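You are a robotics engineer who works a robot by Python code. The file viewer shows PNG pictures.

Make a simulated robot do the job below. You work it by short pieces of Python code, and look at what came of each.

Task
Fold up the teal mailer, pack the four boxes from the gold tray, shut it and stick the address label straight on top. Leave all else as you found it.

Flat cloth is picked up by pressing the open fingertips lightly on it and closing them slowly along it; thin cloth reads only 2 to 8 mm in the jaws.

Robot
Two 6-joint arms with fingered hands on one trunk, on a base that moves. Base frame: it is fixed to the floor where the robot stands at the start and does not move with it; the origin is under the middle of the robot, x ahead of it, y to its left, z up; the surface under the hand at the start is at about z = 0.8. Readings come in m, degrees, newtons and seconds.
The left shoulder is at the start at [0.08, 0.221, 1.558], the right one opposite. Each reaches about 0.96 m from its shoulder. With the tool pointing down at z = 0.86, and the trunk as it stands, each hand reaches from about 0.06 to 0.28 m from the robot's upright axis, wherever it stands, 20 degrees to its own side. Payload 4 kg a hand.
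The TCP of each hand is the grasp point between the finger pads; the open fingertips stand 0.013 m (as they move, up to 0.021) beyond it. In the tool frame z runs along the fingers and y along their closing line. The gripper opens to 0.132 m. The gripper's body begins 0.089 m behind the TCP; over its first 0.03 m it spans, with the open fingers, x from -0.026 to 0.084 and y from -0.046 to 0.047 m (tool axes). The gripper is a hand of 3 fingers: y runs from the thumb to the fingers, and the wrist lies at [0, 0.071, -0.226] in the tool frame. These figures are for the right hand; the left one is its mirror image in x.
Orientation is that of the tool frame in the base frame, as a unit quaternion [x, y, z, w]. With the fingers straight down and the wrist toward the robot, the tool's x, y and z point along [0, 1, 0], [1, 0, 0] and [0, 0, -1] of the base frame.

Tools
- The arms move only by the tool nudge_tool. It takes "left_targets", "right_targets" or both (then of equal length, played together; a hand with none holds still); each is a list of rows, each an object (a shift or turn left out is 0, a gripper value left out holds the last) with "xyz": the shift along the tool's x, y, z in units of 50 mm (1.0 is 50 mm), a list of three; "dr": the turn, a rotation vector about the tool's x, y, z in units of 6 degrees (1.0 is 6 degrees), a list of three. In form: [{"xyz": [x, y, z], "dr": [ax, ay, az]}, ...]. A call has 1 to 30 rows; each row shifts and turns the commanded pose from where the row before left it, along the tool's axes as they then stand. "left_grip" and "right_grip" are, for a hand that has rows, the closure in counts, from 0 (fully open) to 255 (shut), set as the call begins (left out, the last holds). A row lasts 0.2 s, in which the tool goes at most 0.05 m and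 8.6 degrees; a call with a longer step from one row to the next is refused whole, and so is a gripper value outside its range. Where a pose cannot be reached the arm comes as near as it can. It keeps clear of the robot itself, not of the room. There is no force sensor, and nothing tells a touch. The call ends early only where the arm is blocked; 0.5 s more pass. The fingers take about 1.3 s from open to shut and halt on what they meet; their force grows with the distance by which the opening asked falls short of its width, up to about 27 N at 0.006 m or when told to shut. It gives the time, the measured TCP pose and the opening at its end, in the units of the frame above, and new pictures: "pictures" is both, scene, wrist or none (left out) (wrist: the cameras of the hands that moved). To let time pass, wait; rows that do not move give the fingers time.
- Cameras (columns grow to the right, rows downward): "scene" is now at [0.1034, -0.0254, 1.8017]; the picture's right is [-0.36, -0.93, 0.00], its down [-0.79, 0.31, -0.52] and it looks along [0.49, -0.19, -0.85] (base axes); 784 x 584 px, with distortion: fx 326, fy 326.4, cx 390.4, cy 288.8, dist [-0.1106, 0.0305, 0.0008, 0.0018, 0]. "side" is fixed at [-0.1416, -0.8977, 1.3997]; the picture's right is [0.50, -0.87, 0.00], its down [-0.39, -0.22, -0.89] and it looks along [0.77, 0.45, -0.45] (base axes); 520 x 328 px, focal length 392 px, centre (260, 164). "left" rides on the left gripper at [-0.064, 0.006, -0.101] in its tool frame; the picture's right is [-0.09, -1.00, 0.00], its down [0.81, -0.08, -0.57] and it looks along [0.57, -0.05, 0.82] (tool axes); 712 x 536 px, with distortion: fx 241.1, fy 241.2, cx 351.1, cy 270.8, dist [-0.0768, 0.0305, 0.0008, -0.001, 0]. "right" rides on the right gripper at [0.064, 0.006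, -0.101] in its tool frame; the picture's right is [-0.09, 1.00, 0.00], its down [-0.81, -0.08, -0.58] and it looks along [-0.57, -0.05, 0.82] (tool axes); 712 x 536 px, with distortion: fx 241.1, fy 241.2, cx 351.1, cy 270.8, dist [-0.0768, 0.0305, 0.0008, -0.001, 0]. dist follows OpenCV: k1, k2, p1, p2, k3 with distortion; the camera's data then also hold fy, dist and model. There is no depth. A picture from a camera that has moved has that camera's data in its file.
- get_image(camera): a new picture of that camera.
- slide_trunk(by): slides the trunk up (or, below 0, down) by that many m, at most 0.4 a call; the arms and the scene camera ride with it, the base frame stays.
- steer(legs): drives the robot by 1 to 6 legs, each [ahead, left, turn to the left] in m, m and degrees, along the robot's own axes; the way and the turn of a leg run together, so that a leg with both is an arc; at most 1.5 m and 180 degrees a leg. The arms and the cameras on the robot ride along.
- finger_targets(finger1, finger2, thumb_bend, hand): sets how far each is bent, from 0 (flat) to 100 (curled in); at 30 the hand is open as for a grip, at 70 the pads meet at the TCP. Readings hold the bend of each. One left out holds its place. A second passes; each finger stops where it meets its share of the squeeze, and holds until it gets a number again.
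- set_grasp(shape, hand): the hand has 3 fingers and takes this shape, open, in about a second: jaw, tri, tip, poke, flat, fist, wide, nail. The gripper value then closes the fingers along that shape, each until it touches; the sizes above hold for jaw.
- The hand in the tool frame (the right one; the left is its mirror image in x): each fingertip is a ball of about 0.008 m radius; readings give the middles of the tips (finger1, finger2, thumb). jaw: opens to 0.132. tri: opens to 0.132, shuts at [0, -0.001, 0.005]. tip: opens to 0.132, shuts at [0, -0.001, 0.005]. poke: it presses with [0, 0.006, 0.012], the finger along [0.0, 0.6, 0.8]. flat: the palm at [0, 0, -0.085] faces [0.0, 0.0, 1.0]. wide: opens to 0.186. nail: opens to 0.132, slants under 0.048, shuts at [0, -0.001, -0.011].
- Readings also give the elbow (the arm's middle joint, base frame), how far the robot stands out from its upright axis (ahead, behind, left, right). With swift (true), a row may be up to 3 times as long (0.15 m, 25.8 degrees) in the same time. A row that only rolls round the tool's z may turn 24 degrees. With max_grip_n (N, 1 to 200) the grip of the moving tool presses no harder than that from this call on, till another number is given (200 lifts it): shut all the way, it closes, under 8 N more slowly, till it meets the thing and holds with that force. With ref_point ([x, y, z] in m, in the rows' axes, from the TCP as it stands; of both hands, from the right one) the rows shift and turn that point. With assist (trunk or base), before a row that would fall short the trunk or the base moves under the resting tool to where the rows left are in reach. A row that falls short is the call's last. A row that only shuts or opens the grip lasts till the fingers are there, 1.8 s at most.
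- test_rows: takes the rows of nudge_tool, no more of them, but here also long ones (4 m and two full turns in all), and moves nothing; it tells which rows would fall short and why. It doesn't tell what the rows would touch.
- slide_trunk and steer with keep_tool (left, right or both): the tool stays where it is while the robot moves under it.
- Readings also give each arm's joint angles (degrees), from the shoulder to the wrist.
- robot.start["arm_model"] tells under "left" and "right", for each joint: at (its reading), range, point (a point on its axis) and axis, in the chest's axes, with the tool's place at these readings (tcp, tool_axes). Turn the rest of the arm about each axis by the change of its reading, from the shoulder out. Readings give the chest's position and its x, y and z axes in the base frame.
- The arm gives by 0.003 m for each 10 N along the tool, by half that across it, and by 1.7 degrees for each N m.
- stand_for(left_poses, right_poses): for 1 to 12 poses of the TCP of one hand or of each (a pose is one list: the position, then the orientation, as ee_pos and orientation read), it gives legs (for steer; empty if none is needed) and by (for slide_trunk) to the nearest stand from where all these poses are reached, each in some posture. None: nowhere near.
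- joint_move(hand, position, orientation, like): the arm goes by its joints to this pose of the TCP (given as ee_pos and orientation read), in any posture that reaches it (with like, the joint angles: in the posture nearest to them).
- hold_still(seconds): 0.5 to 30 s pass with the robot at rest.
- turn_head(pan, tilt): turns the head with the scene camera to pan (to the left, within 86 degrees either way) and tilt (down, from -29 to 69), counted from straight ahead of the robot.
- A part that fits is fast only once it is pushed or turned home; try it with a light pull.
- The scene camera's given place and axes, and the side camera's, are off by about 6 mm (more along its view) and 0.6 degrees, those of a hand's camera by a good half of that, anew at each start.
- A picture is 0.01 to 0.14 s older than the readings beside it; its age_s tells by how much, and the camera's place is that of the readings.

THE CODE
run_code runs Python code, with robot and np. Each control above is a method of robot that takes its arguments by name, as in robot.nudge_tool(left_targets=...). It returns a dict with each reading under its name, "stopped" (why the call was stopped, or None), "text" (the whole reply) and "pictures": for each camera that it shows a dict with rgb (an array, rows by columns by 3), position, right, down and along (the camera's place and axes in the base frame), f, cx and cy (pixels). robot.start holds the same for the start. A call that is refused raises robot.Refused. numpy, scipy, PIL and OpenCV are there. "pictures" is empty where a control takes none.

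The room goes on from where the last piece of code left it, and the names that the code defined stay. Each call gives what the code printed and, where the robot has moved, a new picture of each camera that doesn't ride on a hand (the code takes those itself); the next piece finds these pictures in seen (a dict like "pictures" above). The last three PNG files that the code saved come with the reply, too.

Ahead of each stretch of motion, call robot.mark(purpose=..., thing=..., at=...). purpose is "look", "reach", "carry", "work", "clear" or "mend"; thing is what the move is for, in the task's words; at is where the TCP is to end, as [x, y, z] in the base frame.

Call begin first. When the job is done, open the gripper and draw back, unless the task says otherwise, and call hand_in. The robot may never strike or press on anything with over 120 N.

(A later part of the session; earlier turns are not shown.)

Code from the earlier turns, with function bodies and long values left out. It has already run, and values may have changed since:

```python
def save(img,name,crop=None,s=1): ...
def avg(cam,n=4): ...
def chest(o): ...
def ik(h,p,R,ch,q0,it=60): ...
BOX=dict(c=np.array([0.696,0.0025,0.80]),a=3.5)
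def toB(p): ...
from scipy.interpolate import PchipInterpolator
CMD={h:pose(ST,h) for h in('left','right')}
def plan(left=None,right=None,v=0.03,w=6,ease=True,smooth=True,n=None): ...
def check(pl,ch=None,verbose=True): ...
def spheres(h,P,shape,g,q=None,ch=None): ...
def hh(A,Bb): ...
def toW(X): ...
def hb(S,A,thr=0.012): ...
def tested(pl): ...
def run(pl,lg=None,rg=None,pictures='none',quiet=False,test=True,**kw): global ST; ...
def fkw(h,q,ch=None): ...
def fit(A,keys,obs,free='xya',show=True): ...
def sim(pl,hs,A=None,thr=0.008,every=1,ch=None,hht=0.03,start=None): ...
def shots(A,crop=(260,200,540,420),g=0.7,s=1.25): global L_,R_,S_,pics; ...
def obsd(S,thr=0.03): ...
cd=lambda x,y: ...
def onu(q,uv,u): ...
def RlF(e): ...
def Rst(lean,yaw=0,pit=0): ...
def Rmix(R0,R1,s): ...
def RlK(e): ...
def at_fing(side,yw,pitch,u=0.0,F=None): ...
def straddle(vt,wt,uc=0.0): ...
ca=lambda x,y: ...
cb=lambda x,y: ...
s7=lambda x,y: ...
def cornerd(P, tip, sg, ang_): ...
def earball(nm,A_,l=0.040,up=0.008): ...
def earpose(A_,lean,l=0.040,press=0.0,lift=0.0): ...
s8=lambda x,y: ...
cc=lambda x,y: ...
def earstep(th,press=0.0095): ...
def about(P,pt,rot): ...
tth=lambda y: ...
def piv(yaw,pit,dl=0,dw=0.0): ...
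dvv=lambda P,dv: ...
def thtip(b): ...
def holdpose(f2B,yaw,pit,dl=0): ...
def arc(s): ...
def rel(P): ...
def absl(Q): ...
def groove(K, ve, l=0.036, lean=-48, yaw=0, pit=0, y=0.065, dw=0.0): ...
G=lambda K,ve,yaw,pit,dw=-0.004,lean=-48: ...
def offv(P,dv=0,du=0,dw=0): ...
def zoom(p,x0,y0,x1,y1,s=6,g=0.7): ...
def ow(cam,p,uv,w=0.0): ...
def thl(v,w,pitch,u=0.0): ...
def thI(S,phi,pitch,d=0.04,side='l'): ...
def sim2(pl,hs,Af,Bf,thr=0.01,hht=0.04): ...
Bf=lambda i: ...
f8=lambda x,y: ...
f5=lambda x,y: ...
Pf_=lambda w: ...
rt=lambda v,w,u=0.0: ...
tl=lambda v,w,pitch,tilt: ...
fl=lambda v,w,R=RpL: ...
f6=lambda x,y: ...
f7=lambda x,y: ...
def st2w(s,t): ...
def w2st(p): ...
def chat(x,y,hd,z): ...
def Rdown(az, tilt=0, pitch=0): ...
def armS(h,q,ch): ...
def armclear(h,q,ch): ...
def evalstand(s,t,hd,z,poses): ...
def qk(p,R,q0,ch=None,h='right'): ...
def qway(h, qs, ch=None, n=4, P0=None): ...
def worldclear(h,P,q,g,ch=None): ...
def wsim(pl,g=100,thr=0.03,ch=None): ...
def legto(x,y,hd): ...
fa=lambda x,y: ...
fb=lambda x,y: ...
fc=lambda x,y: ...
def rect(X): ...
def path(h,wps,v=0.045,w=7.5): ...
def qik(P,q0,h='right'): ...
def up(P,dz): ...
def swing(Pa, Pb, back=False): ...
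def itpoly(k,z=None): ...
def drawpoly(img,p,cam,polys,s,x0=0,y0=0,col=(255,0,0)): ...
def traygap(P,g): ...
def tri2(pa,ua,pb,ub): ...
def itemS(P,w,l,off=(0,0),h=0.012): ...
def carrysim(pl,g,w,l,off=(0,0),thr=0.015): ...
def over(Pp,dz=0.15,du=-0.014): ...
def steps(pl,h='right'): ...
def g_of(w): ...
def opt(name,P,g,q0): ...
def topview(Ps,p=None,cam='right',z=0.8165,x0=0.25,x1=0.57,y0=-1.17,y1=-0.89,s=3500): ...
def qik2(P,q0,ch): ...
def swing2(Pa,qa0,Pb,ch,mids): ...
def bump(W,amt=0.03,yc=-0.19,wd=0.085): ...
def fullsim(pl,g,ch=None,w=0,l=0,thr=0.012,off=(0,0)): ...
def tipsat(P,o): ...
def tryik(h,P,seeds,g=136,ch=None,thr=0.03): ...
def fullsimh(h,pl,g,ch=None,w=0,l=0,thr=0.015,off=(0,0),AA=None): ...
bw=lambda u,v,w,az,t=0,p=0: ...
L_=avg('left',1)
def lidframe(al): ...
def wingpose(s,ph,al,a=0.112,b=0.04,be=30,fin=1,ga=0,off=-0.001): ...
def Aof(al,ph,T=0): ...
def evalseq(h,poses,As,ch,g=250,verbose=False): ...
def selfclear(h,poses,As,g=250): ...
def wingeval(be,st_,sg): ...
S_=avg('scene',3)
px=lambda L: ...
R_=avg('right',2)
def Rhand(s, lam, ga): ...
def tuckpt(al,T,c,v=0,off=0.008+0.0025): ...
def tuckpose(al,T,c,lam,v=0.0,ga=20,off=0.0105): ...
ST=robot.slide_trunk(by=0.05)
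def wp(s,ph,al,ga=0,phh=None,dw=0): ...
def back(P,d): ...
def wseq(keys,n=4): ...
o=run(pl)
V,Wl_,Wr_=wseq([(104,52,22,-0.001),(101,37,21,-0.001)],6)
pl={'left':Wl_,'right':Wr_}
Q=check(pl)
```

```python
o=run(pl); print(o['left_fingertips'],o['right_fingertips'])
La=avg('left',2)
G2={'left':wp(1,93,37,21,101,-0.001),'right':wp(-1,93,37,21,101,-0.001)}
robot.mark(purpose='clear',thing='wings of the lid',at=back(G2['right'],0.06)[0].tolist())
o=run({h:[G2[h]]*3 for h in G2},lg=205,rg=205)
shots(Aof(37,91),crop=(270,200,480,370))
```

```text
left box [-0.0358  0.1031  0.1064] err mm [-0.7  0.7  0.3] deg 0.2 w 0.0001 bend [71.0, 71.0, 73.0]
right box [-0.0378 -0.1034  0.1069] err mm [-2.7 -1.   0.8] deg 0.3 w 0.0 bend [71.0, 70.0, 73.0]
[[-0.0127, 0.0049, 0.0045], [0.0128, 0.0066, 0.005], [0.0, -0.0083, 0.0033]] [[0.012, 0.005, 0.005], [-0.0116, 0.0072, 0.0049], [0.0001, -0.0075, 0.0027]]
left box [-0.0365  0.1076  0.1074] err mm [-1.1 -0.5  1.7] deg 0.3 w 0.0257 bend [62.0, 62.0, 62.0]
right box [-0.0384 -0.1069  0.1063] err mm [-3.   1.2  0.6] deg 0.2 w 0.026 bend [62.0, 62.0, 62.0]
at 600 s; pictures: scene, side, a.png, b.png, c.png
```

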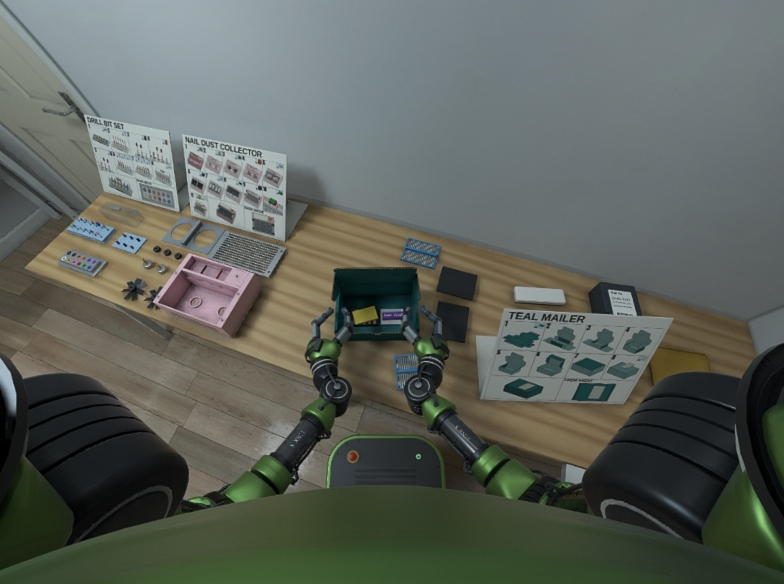

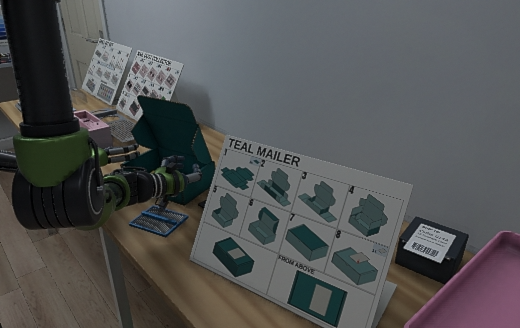

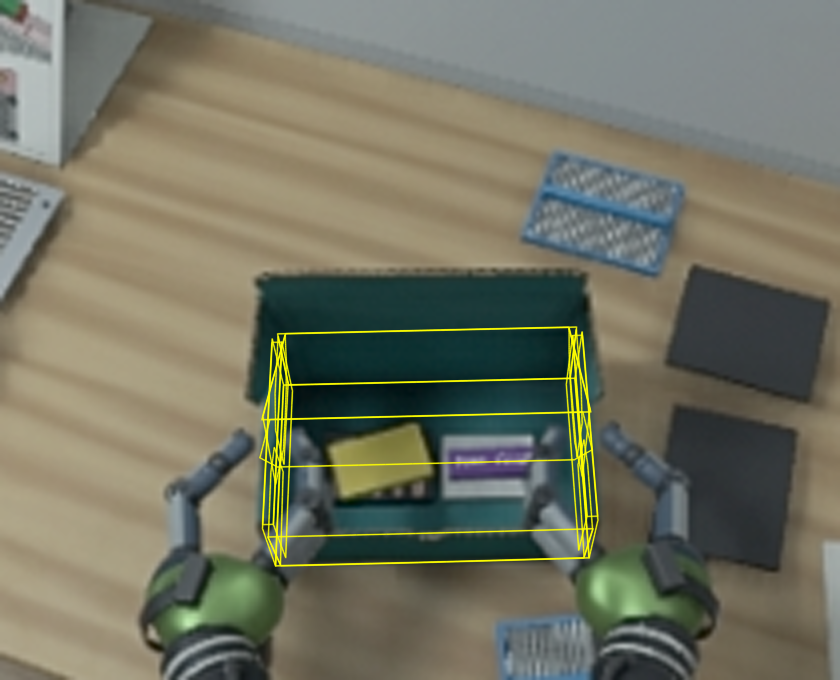

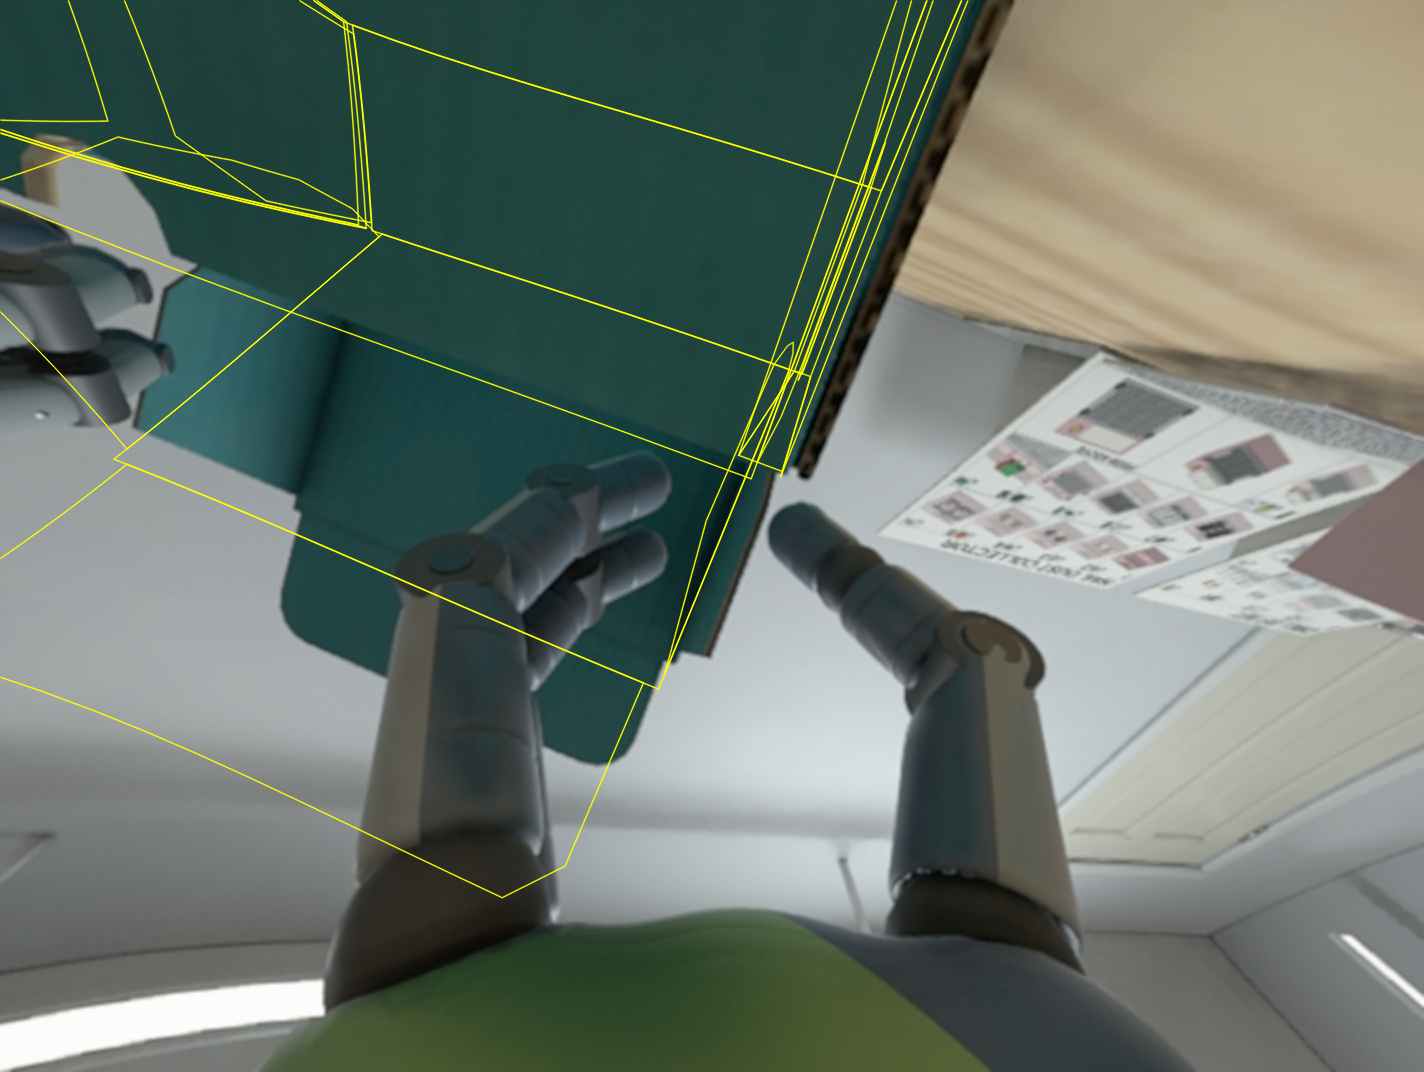

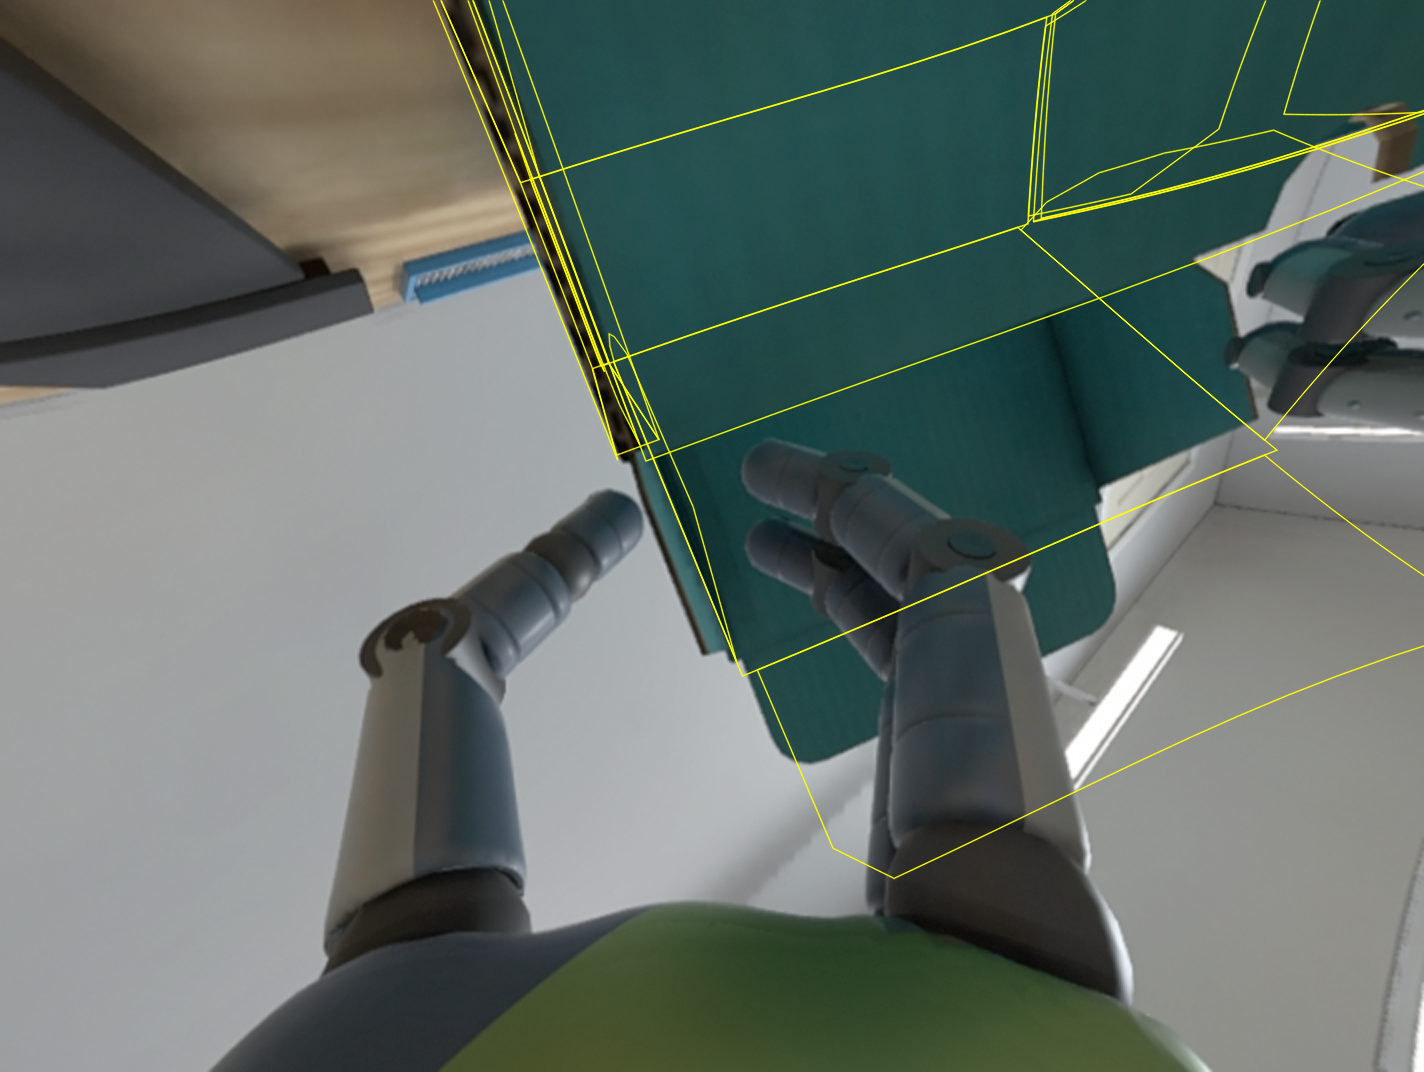

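```python
obs=[('left',L_,('Wr',5),(68,214)),('left',L_,('Wr',6),(148,247)),('left',L_,('Wl',5),(355,328)),('left',L_,('Wr',4),(82,146)),
('right',R_,('Wl',5),(628,208)),('right',R_,('Wl',6),(550,243)),('right',R_,('Wr',5),(352,327)),('right',R_,('Wl',4),(613,141)),
('left',L_,('L',1),(148,255)),('right',R_,('L',2),(549,251))]
A=fit(Aof(66,80),['L','Wl','Wr'],obs,'')
shots(A,crop=(270,200,480,370))
Sd=avg('side',6)
save(np.hstack([zoom(S_,320,255,430,350,8),zoom(Sd,120,85,230,180,8)]),'b.png'); save(zoom(Sd,120,85,240,215,9),'c.png')
```

```text
{'L': 26.8, 'Wl': 78.4, 'Wr': 80.6} box [-0.0607 -0.1166  0.    ] -2.41 res [-0.6  0.2 -0.2  4.4 -0.4  4.4  3.6  3.   1.8  1.1  0.4  4.4 -3.3 -1.8
 -0.5  3.6 -1.5  0.9  2.7  0.9]
at 600 s; pictures: a.png, b.png, c.png
```

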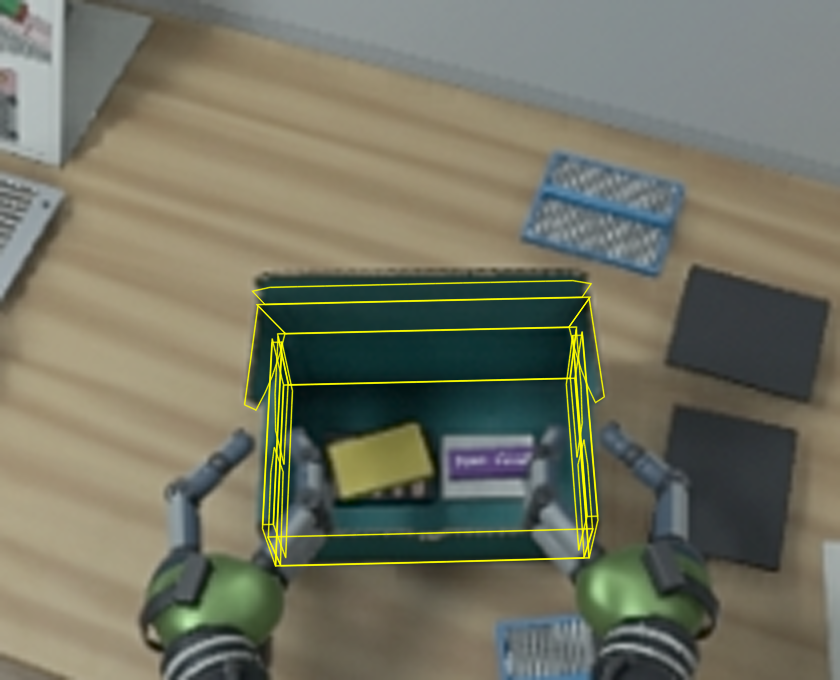

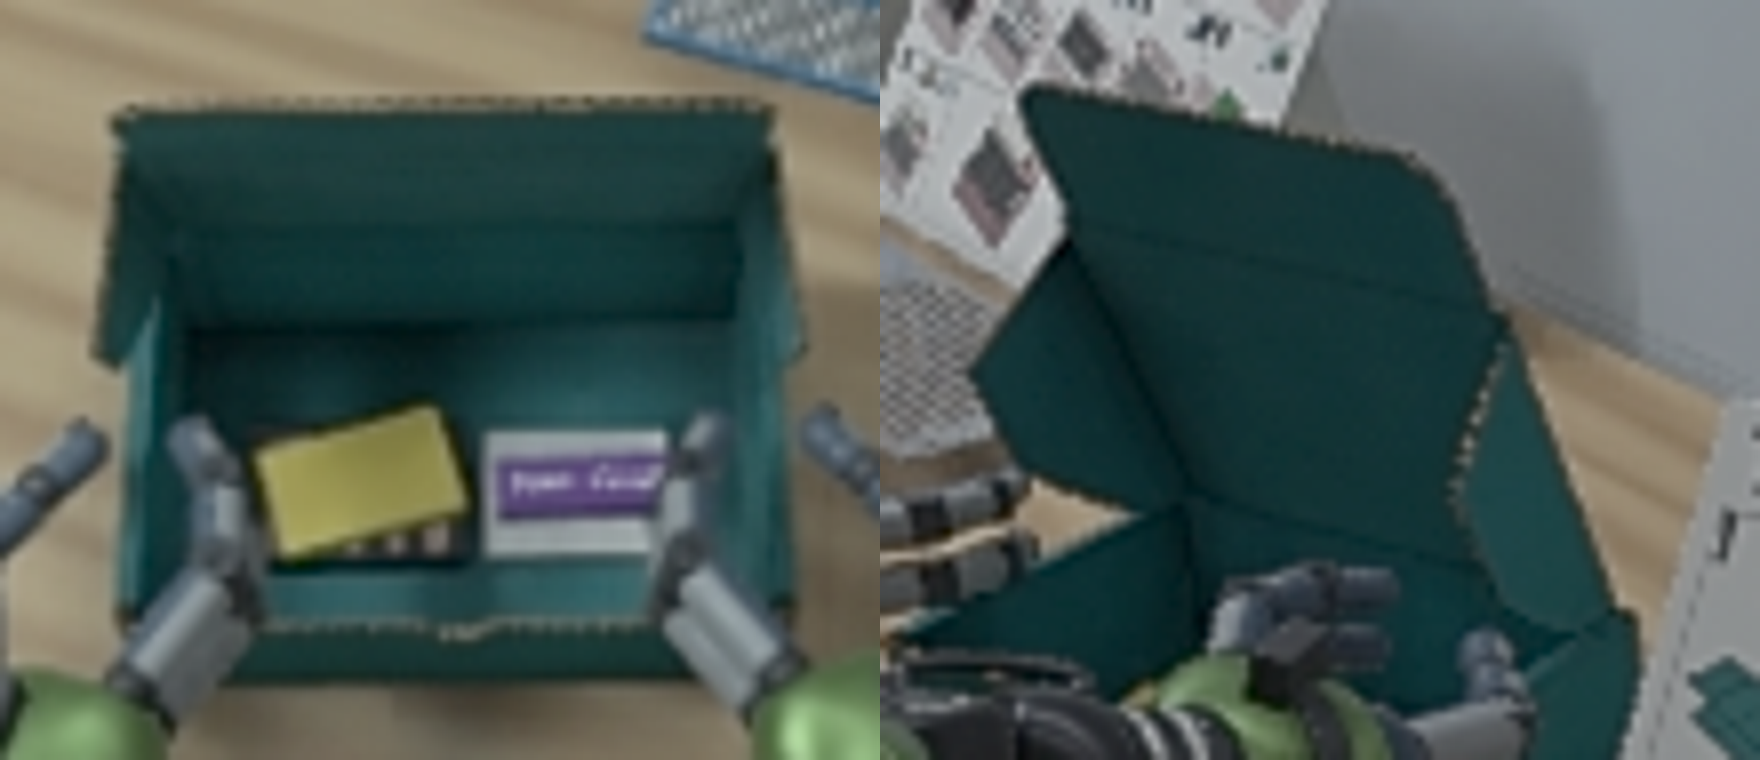

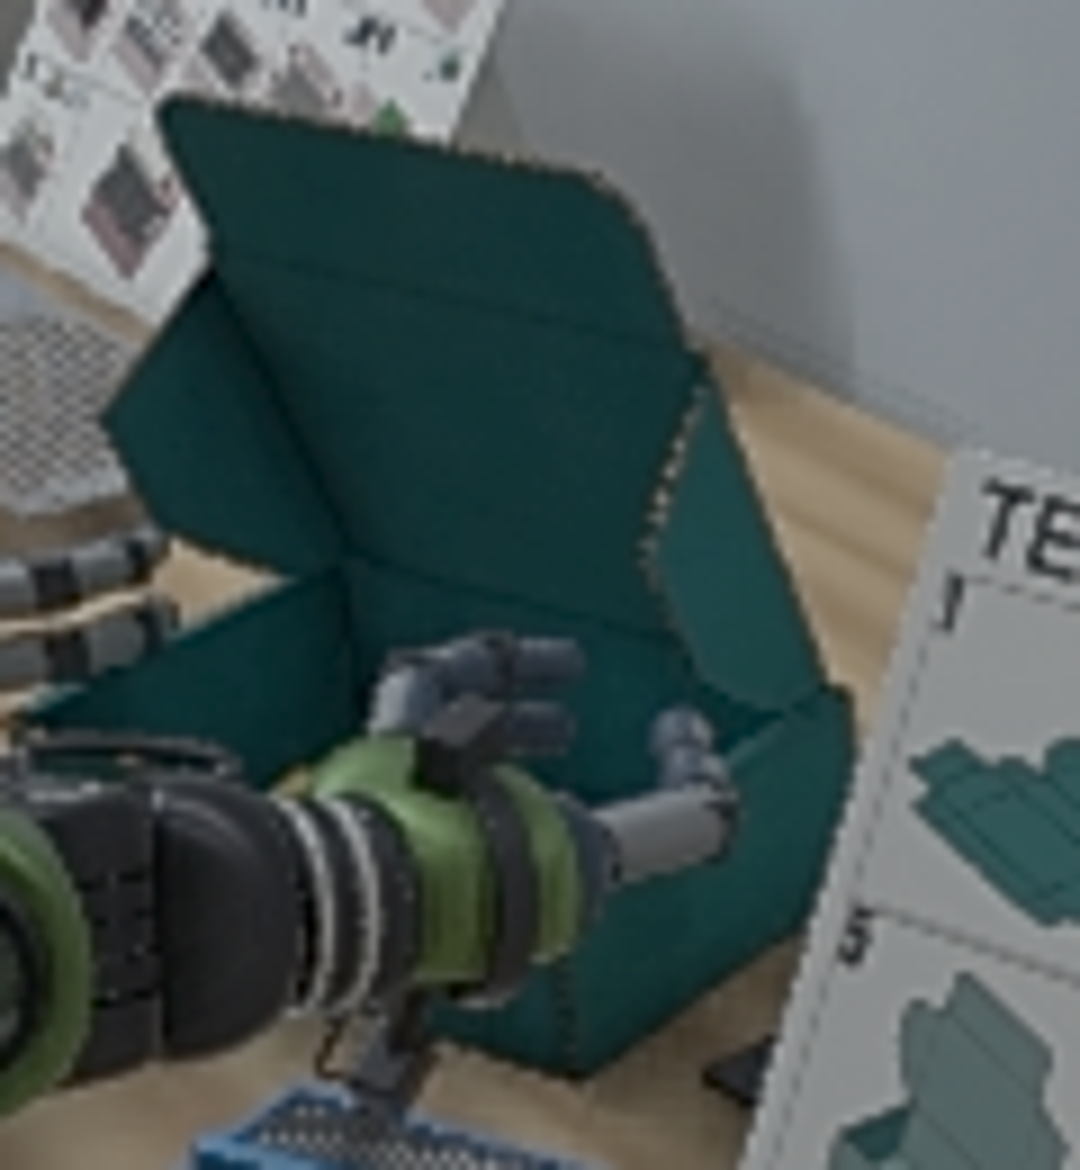

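```python
A['F']=85; al0=180-A['K']-A['L']; print(al0)
def bp(al,ph,a=0.09,b=0.046,be=52,ga=18): return wingpose(1,ph,al,a,b,be,1,-ga,-0.0015)
def Ra_(lam,yaw=0): return Rdown(BOX['a']+180+yaw,0,-lam)
print(Ra_(30)[:,2])
TCb=np.array([0,0.001,0.005])
def ap(al,T,c,lam,v=0.035,off=0.0105,yaw=0):
    R=Ra_(lam,yaw); return (toW(tuckpt(al,T,c,v,off))-R@TCb,R)
PB=bp(al0,79)
WL=[offv(CMD['left'],du=-0.002,dv=0.010,dw=0.006),back(PB,0.025),PB]
PA0=ap(al0,0,0.058,0,off=0.03)
WR=[offv(CMD['right'],du=-0.03,dv=-0.002,dw=0.02),(toW(np.array([-0.095,-0.085,0.19])),Rhand(-1,50,20)),(toW(np.array([-0.075,-0.03,0.29])),Ra_(18,-40)),(toW(np.array([-0.01,0.025,0.315])),Ra_(2,-5)),PA0]
plL=plan(left=WL,v=0.012,w=4)['left']; plR=plan(right=WR,v=0.035,w=7.5)['right']
N=max(len(plL),len(plR)); print(len(plL),len(plR))
pl={'left':plL+[plL[-1]]*(N-len(plL)),'right':plR+[plR[-1]]*(N-len(plR))}
sim(pl,{'left':('jaw',205,180),'right':('jaw',205,255)},A,0.012,hht=0.04)
```

```text
66.20781875188128
[-0.49987381 -0.01123279 -0.8660254 ]
10 25
left rows 25 min margin 41 max err 0.0002 max joint step 6 end q [-11. -21.   0.  98. -90. -26.  -4.]
right rows 25 min margin 0 max err 0.0199 max joint step 12 end q [ -35.   24.    0.   99.  -20.  -88. -153.]
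5  L{Wl: (11, f22)}
6  L{Wl: (10, f22)}
7  L{Wl: (11, f22)}
at 600 s; pictures: none, as the robot has not moved
```

```python
def Ra_(lam,yaw=0): return Rdown(BOX['a']+180+yaw,0,lam)
print(Ra_(30)[:,2])
ch=chest(ST)
for x in [(al0,0,0.058,0,0.035,0.03),(al0,0,0.058,0),(al0-2,30,0.054,6),(al0-3,60,0.05,13),(al0-3,88,0.046,20),(60,45,0.042,15),(45,70,0.038,25),(32,100,0.034,34),(17,97,0.031,38)]:
    P=ap(*x); q_,e=ik('right',*P,ch,np.array([-30,20,0,100,-20,-88,-150.]),200); print(x,q_.round(0),round(e,4),hb(spheres('right',P,'jaw',255,q_),Aof(x[0],85,x[1]),0.012))
qA=qik(ap(al0,0,0.058,0,off=0.03),[-30,20,0,100,-20,-88,-150.])
for q_ in ([-40,-22,0,100,-80,-62,10],[-42,-12,0,116,-55,-80,-45],[-40,8,0,112,-35,-88,-105],[-35,24,0,104,-22,-93,-145]):
    P=fkw('right',np.array(q_,float)); print(q_,toB(P[0]).round(3),P[1][:,2].round(2),hb(spheres('right',P,'jaw',255,q_),A,0.04))
```

```text
[ 0.49987381  0.01123279 -0.8660254 ]
(np.float64(66.20781875188128), 0, 0.058, 0, 0.035, 0.03) [ -35.   24.    0.   99.  -20.  -88. -153.] 0.0 {}
(np.float64(66.20781875188128), 0, 0.058, 0) [ -36.   21.    0.  102.  -21.  -89. -152.] 0.0 {'T': (-5, 'f12')}
(np.float64(64.20781875188128), 30, 0.054, 6) [ -40.   13.    0.  108.  -26.  -83. -148.] 0.0001 {'T': (-2, 'f22')}
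(np.float64(63.20781875188128), 60, 0.05, 13) [ -43.    7.    0.  110.  -33.  -75. -142.] 0.0 {'T': (1, 'f22')}
(np.float64(63.20781875188128), 88, 0.046, 20) [ -45.    3.    0.  108.  -41.  -66. -135.] 0.0 {'T': (3, 'th2')}
(60, 45, 0.042, 15) [ -43.    6.    0.  110.  -35.  -73. -142.] 0.0 {'T': (-1, 'f22')}
(45, 70, 0.038, 25) [ -51.   -3.    0.  108.  -50.  -62. -125.] 0.0 {'T': (3, 'f12')}
(32, 100, 0.034, 34) [ -55.   -7.    0.   99.  -68.  -55. -105.] 0.0 {'L': (3, 'th1'), 'T': (-2, 'th2')}
(17, 97, 0.031, 38) [-57.  -8.   0.  91. -79. -55. -91.] 0.0001 {'F': (4, 'f12'), 'L': (-1, 'th1'), 'T': (-3, 'th2')}
[-40, -22, 0, 100, -80, -62, 10] [-0.053 -0.106  0.16 ] [ 0.95  0.27 -0.14] {'Wr': (15, 'th2')}
[-42, -12, 0, 116, -55, -80, -45] [-0.039 -0.048  0.21 ] [ 0.76  0.28 -0.59] {'T': (36, 'f22')}
[-40, 8, 0, 112, -35, -88, -105] [-0.028  0.038  0.244] [ 0.25  0.29 -0.92] {'T': (-6, 'th1')}
[-35, 24, 0, 104, -22, -93, -145] [0.016 0.04  0.308] [ 0.02  0.09 -1.  ] {'T': (25, 'f12')}
at 600 s; pictures: none, as the robot has not moved
```

```python
qs=[ST['right_joint angles'],[-43,-27,0,102,-82,-64,14],[-46,-20,0,126,-52,-88,-35],[-43,6,0,125,-31,-102,-100],[-36,26,0,106,-21,-97,-143],qA]
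WR=qway('right',qs)[:-1]+[PA0]
plR=plan(right=WR,v=0.04,w=7.8)['right']
N=max(len(plL),len(plR)); print(len(plL),len(plR))
pl={'left':plL+[plL[-1]]*(N-len(plL)),'right':plR+[plR[-1]]*(N-len(plR))}
sim(pl,{'left':('jaw',205,180),'right':('jaw',205,255)},A,0.02,hht=0.04)
print([toB(P[0]).round(3).tolist() for P in plR[::2]]); print(steps(pl))
```

```text
10 24
left rows 24 min margin 41 max err 0.0002 max joint step 6 end q [-11. -21.   0.  98. -90. -26.  -4.]
right rows 24 min margin 13 max err 0.0001 max joint step 11 end q [ -35.   24.    0.   99.  -20.  -88. -153.]
3  L{Wl: (19, f22)}
4  L{Wl: (14, f22)}
5  L{Wl: (11, f22)}
6  L{Wl: (10, f22)}
7  L{Wl: (11, f22)}
8  L{Wl: (14, f22)}
9  L{Wl: (17, f22)}
10  L{Wl: (17, f22)}
11  L{Wl: (17, f22)}
12  L{Wl: (17, f22)}
13  L{Wl: (17, f22)}
14  L{Wl: (17, f22)}
15  L{Wl: (17, f22)}
16  L{Wl: (17, f22)}
17  L{Wl: (17, f22)}
18  L{Wl: (17, f22)}
19  L{Wl: (17, f22)}
20  L{Wl: (17, f22)}
21  L{Wl: (17, f22)}
22  L{Wl: (17, f22)}
23  L{Wl: (17, f22)} R{T: (13, f22)}
[[-0.058, -0.113, 0.114], [-0.086, -0.119, 0.154], [-0.077, -0.11, 0.215], [-0.085, -0.087, 0.235], [-0.1, -0.061, 0.219], [-0.108, -0.026, 0.219], [-0.104, 0.013, 0.246], [-0.092, 0.044, 0.288], [-0.064, 0.066, 0.328], [-0.022, 0.072, 0.35], [0.004, 0.06, 0.341], [0.019, 0.043, 0.304]]
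(np.float64(0.0327), np.float64(7.8))
at 600 s; pictures: none, as the robot has not moved
```

```python
def repos(seq,start,pts):
    pts=np.vstack([toB(start[0]),pts]); d=np.r_[0,np.cumsum(np.linalg.norm(np.diff(pts,axis=0),axis=1))]; f=PchipInterpolator(d/d[-1],pts)
    s=np.arange(1,len(seq)+1)/len(seq); s=0.6*s+0.4*(3*s*s-2*s**3)
    return [(toW(f(x)),P[1]) for x,P in zip(s,seq)]
Rr=plan(right=[(CMD['right'][0],Rhand(-1,55,20)),(CMD['right'][0],Ra_(22,-45)),(CMD['right'][0],PA0[1])],v=0.04,w=7.8)['right']
plR=repos(Rr,CMD['right'],[(-0.075,-0.103,0.145),(-0.098,-0.07,0.21),(-0.075,-0.015,0.283),(-0.015,0.025,0.308),toB(PA0[0])])
N=max(len(plL),len(plR)); print(len(plL),len(plR))
pl={'left':plL+[plL[-1]]*(N-len(plL)),'right':plR+[plR[-1]]*(N-len(plR))}
sim(pl,{'left':('jaw',205,180),'right':('jaw',205,255)},A,0.016,hht=0.04); print(steps(pl))
```

```text
10 22
left rows 22 min margin 41 max err 0.0002 max joint step 6 end q [-11. -21.   0.  98. -90. -26.  -4.]
right rows 22 min margin 7 max err 0.0001 max joint step 13 end q [ -35.   24.    0.   99.  -20.  -88. -153.]
4  L{Wl: (14, f22)}
5  L{Wl: (11, f22)}
6  L{Wl: (10, f22)}
7  L{Wl: (11, f22)}
8  L{Wl: (14, f22)}
19  R{T: (14, f12)}
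20  R{T: (12, f12)}
21  R{T: (13, f22)}
(np.float64(0.0208), np.float64(8.0))
at 600 s; pictures: none, as the robot has not moved
```

```python
robot.mark(purpose='mend',thing='lid that sprang back: hold its wing, reach behind the tuck',at=PA0[0].tolist())
o=run(pl,lg=180,rg=255)
shots(A,crop=(270,200,480,370))
```

```text
left box [-0.0006  0.1189  0.1371] err mm [-0.1 -0.9 -1.8] deg 0.4 w 0.0375 bend [58.0, 58.0, 59.0]
right box [0.024  0.0359 0.2796] err mm [-1.5  0.9 -0.8] deg 0.3 w 0.0001 bend [73.0, 73.0, 72.0]
at 611 s; pictures: scene, side, a.png, b.png, c.png
```

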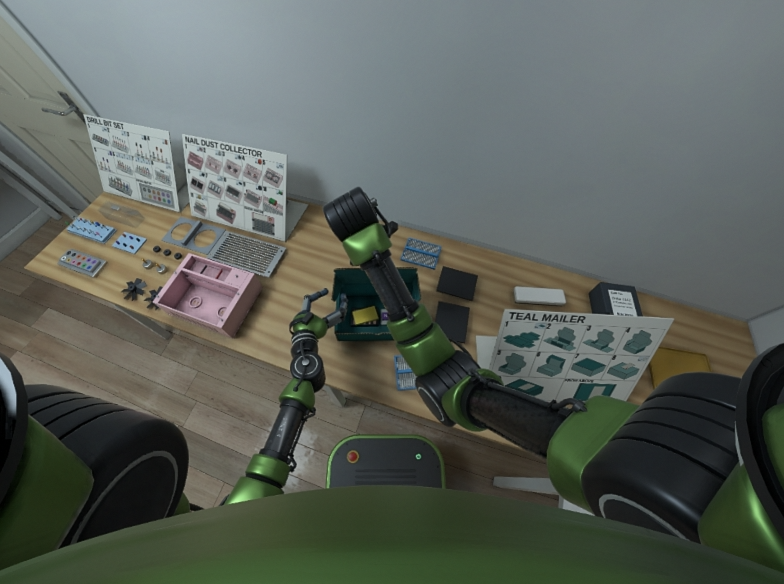

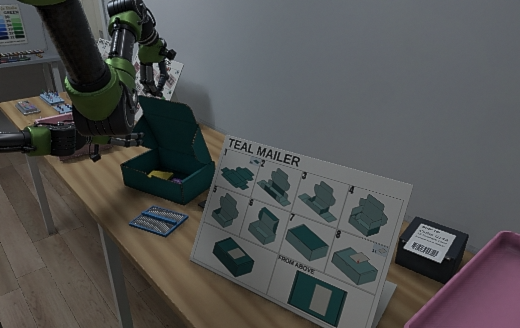

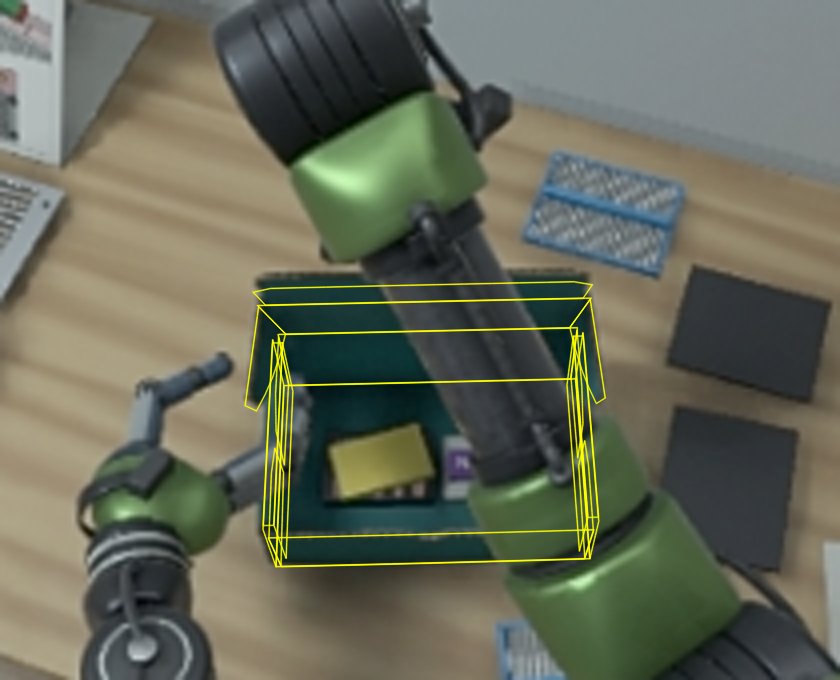

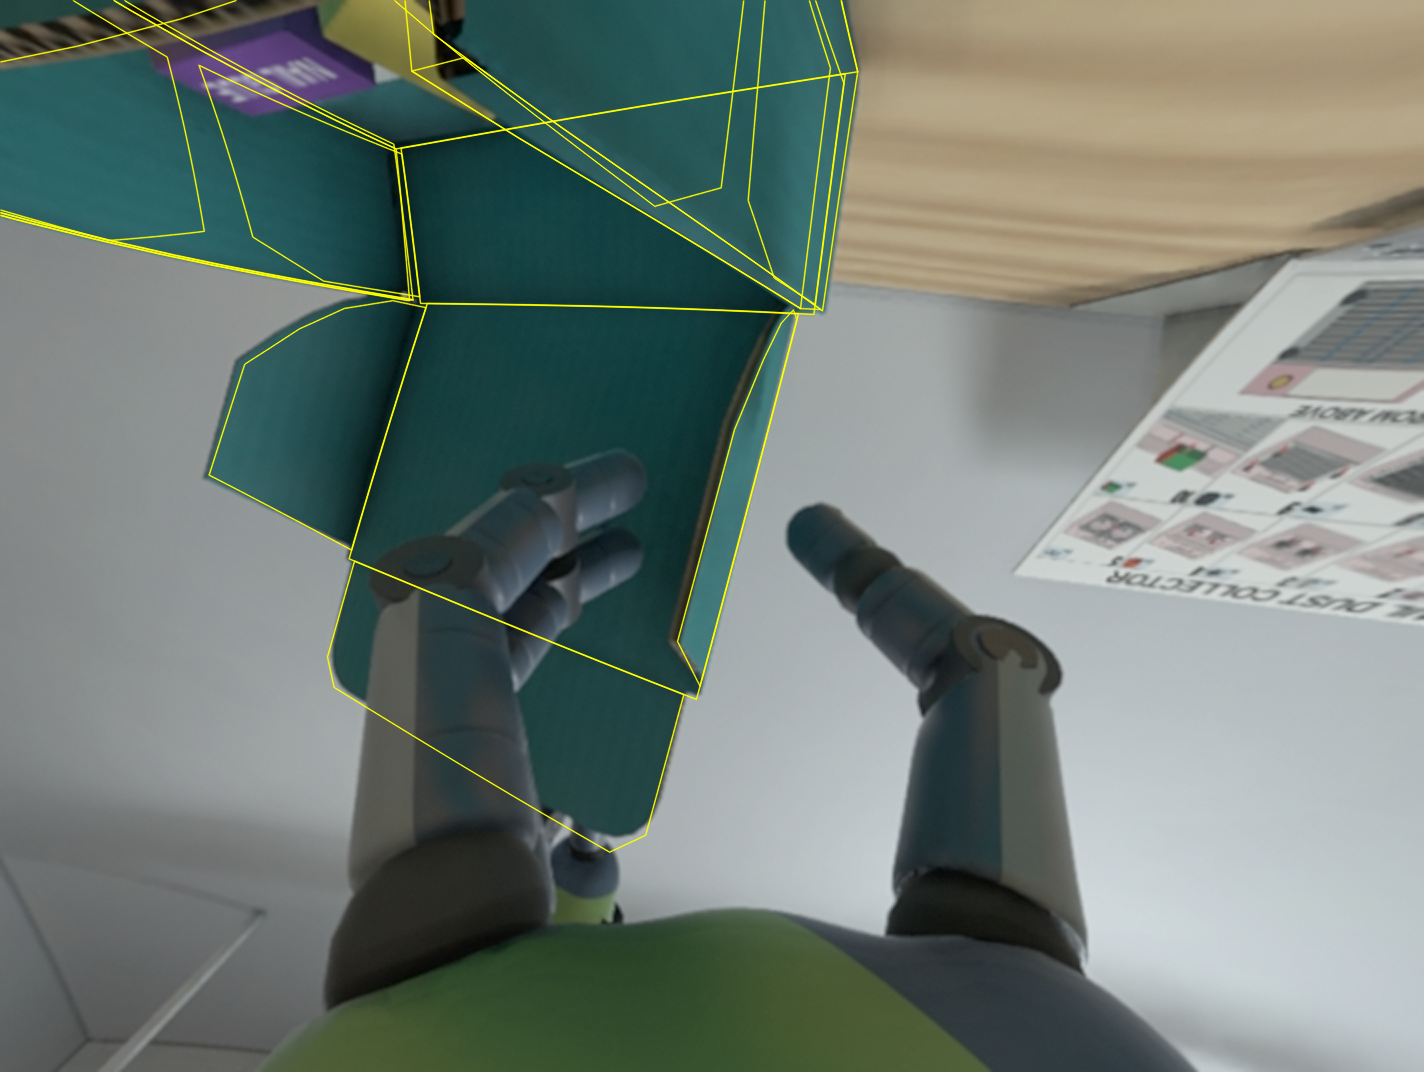

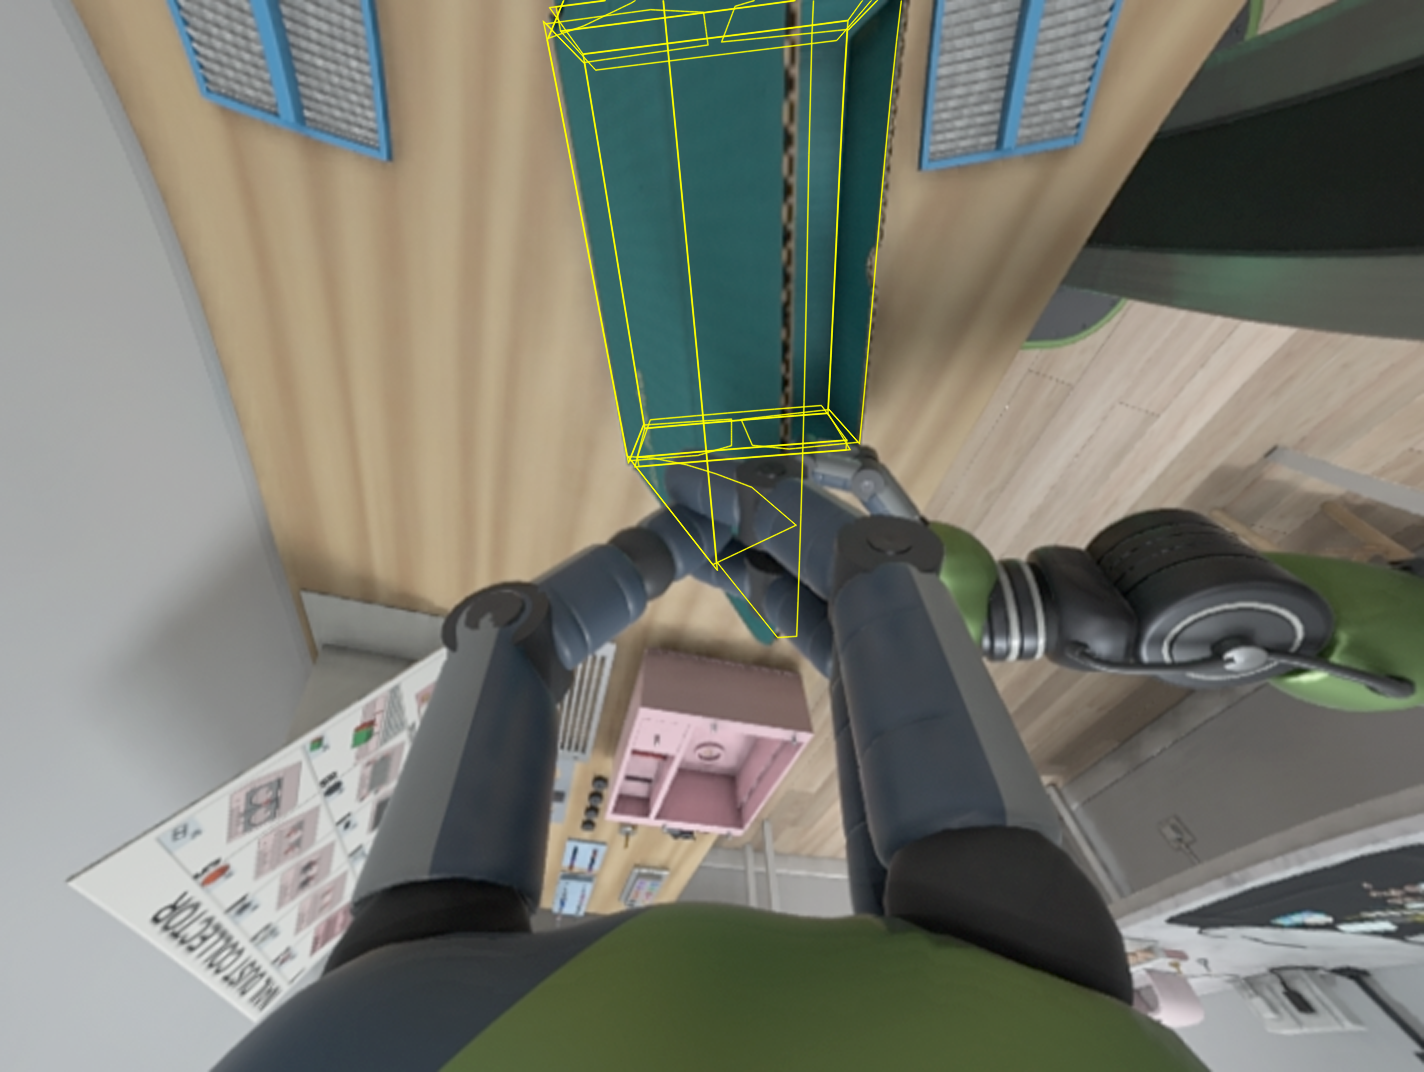

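```python
def tseq(keys,n,**kw):
    K=np.array(keys,float); t=np.linspace(0,len(K)-1,n*(len(K)-1)+1)[1:]
    f=PchipInterpolator(np.arange(len(K)),K); V=f(t)
    return V,[ap(al,T,c,lam,off=off,**kw) for al,T,c,lam,off in V]
PB1=bp(al0,82); PB2=bp(64,83)
robot.mark(purpose='work',thing='crease the tuck of the lid',at=ap(64,88,0.045,20)[0].tolist())
V,Wa=tseq([(al0,0,0.058,0,0.03),(65,0,0.057,0,0.017)],4)
o=run({'left':[PB1]*4,'right':Wa},lg=255); print(o['left_fingertips'])
V,Wa=tseq([(65,0,0.057,0,0.017),(64,28,0.053,6,0.0125),(64,58,0.049,13,0.011),(64,90,0.045,20,0.0105)],4)
Wb=[bp(al0+(64-al0)*min(1,(i+1)/3),82+min(1,(i+1)/3)) for i in range(len(Wa))]
pl={'left':Wb,'right':Wa}; print(steps(pl))
sim(pl,{'left':('jaw',255,255),'right':('jaw',255,255)},lambda f:Aof(64,83,90*f),0.006,hht=0.03,every=2)
```

```text
left box [-0.0014  0.1168  0.1374] err mm [-0.3 -0.5 -1.3] deg 0.4 w 0.0 bend [70.0, 70.0, 70.0]
right box [0.0098 0.0347 0.2729] err mm [-0.2 -0.3  0.1] deg 0.3 w 0.0001 bend [73.0, 73.0, 72.0]
[[-0.0121, 0.0083, 0.0052], [0.0123, 0.0079, 0.0066], [0.0002, -0.0115, 0.0045]]
(np.float64(0.0096), np.float64(1.8))
left rows 12 min margin 45 max err 0.0000 max joint step 3 end q [-16. -21.   0.  95. -95. -34.   5.]
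right rows 12 min margin 21 max err 0.0000 max joint step 2 end q [ -45.    3.    0.  108.  -41.  -66. -135.]
1  L{Wl: (-2, f12)} R{T: (3, f22)}
3  L{Wl: (-2, f12)} R{T: (2, f22)}
5  L{Wl: (-2, f12)} R{T: (2, f12)}
7  L{Wl: (-2, f12)} R{T: (3, f12)}
9  L{Wl: (-2, f12)} R{T: (3, f22)}
11  L{Wl: (-2, f12)} R{T: (2, th2)}
at 614 s; pictures: scene, side
```

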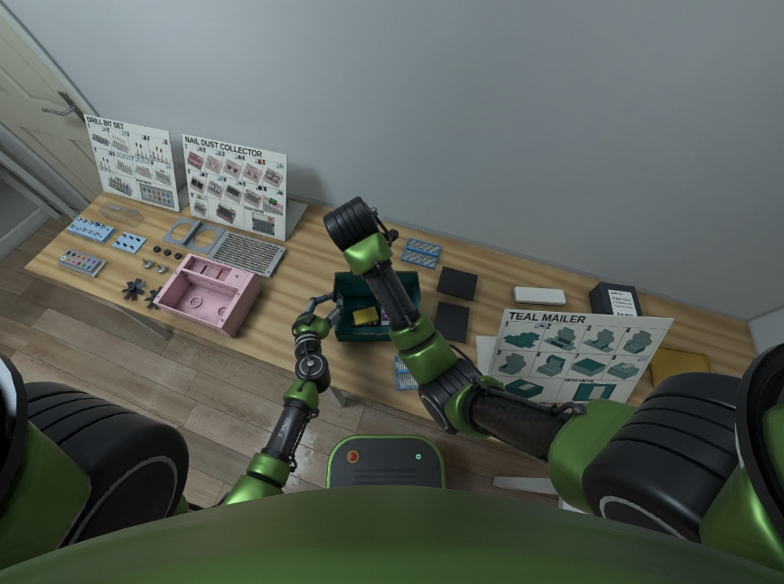

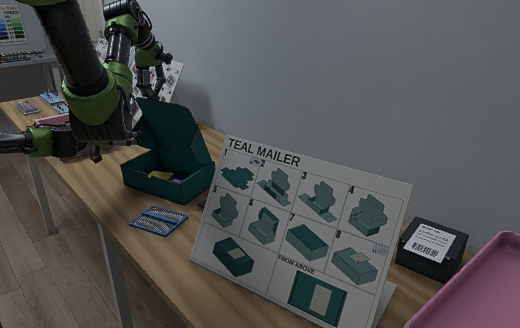

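```python
o=run({h:pl[h][:6] for h in pl}); print(o['left_fingertips'],o['right_fingertips'],V[5])
shots(Aof(64,83,V[5][1]),crop=(270,200,480,370))
```

```text
left box [-0.0044  0.1163  0.1348] err mm [-0.7 -0.2 -0.6] deg 0.5 w 0.0 bend [70.0, 70.0, 72.0]
right box [-0.0288  0.0341  0.2426] err mm [-0.8 -0.9  0.4] deg 0.4 w 0.0001 bend [73.0, 73.0, 72.0]
[[-0.0121, 0.0071, 0.0051], [0.0123, 0.0076, 0.0055], [-0.0001, -0.0058, 0.0034]] [[0.0117, 0.0009, 0.0044], [-0.0126, 0.0012, 0.0031], [-0.0003, 0.0015, 0.0003]] [6.40000000e+01 4.27497219e+01 5.10000000e-02 9.43269231e+00
 1.15625000e-02]
at 623 s; pictures: scene, side, a.png, b.png, c.png
```

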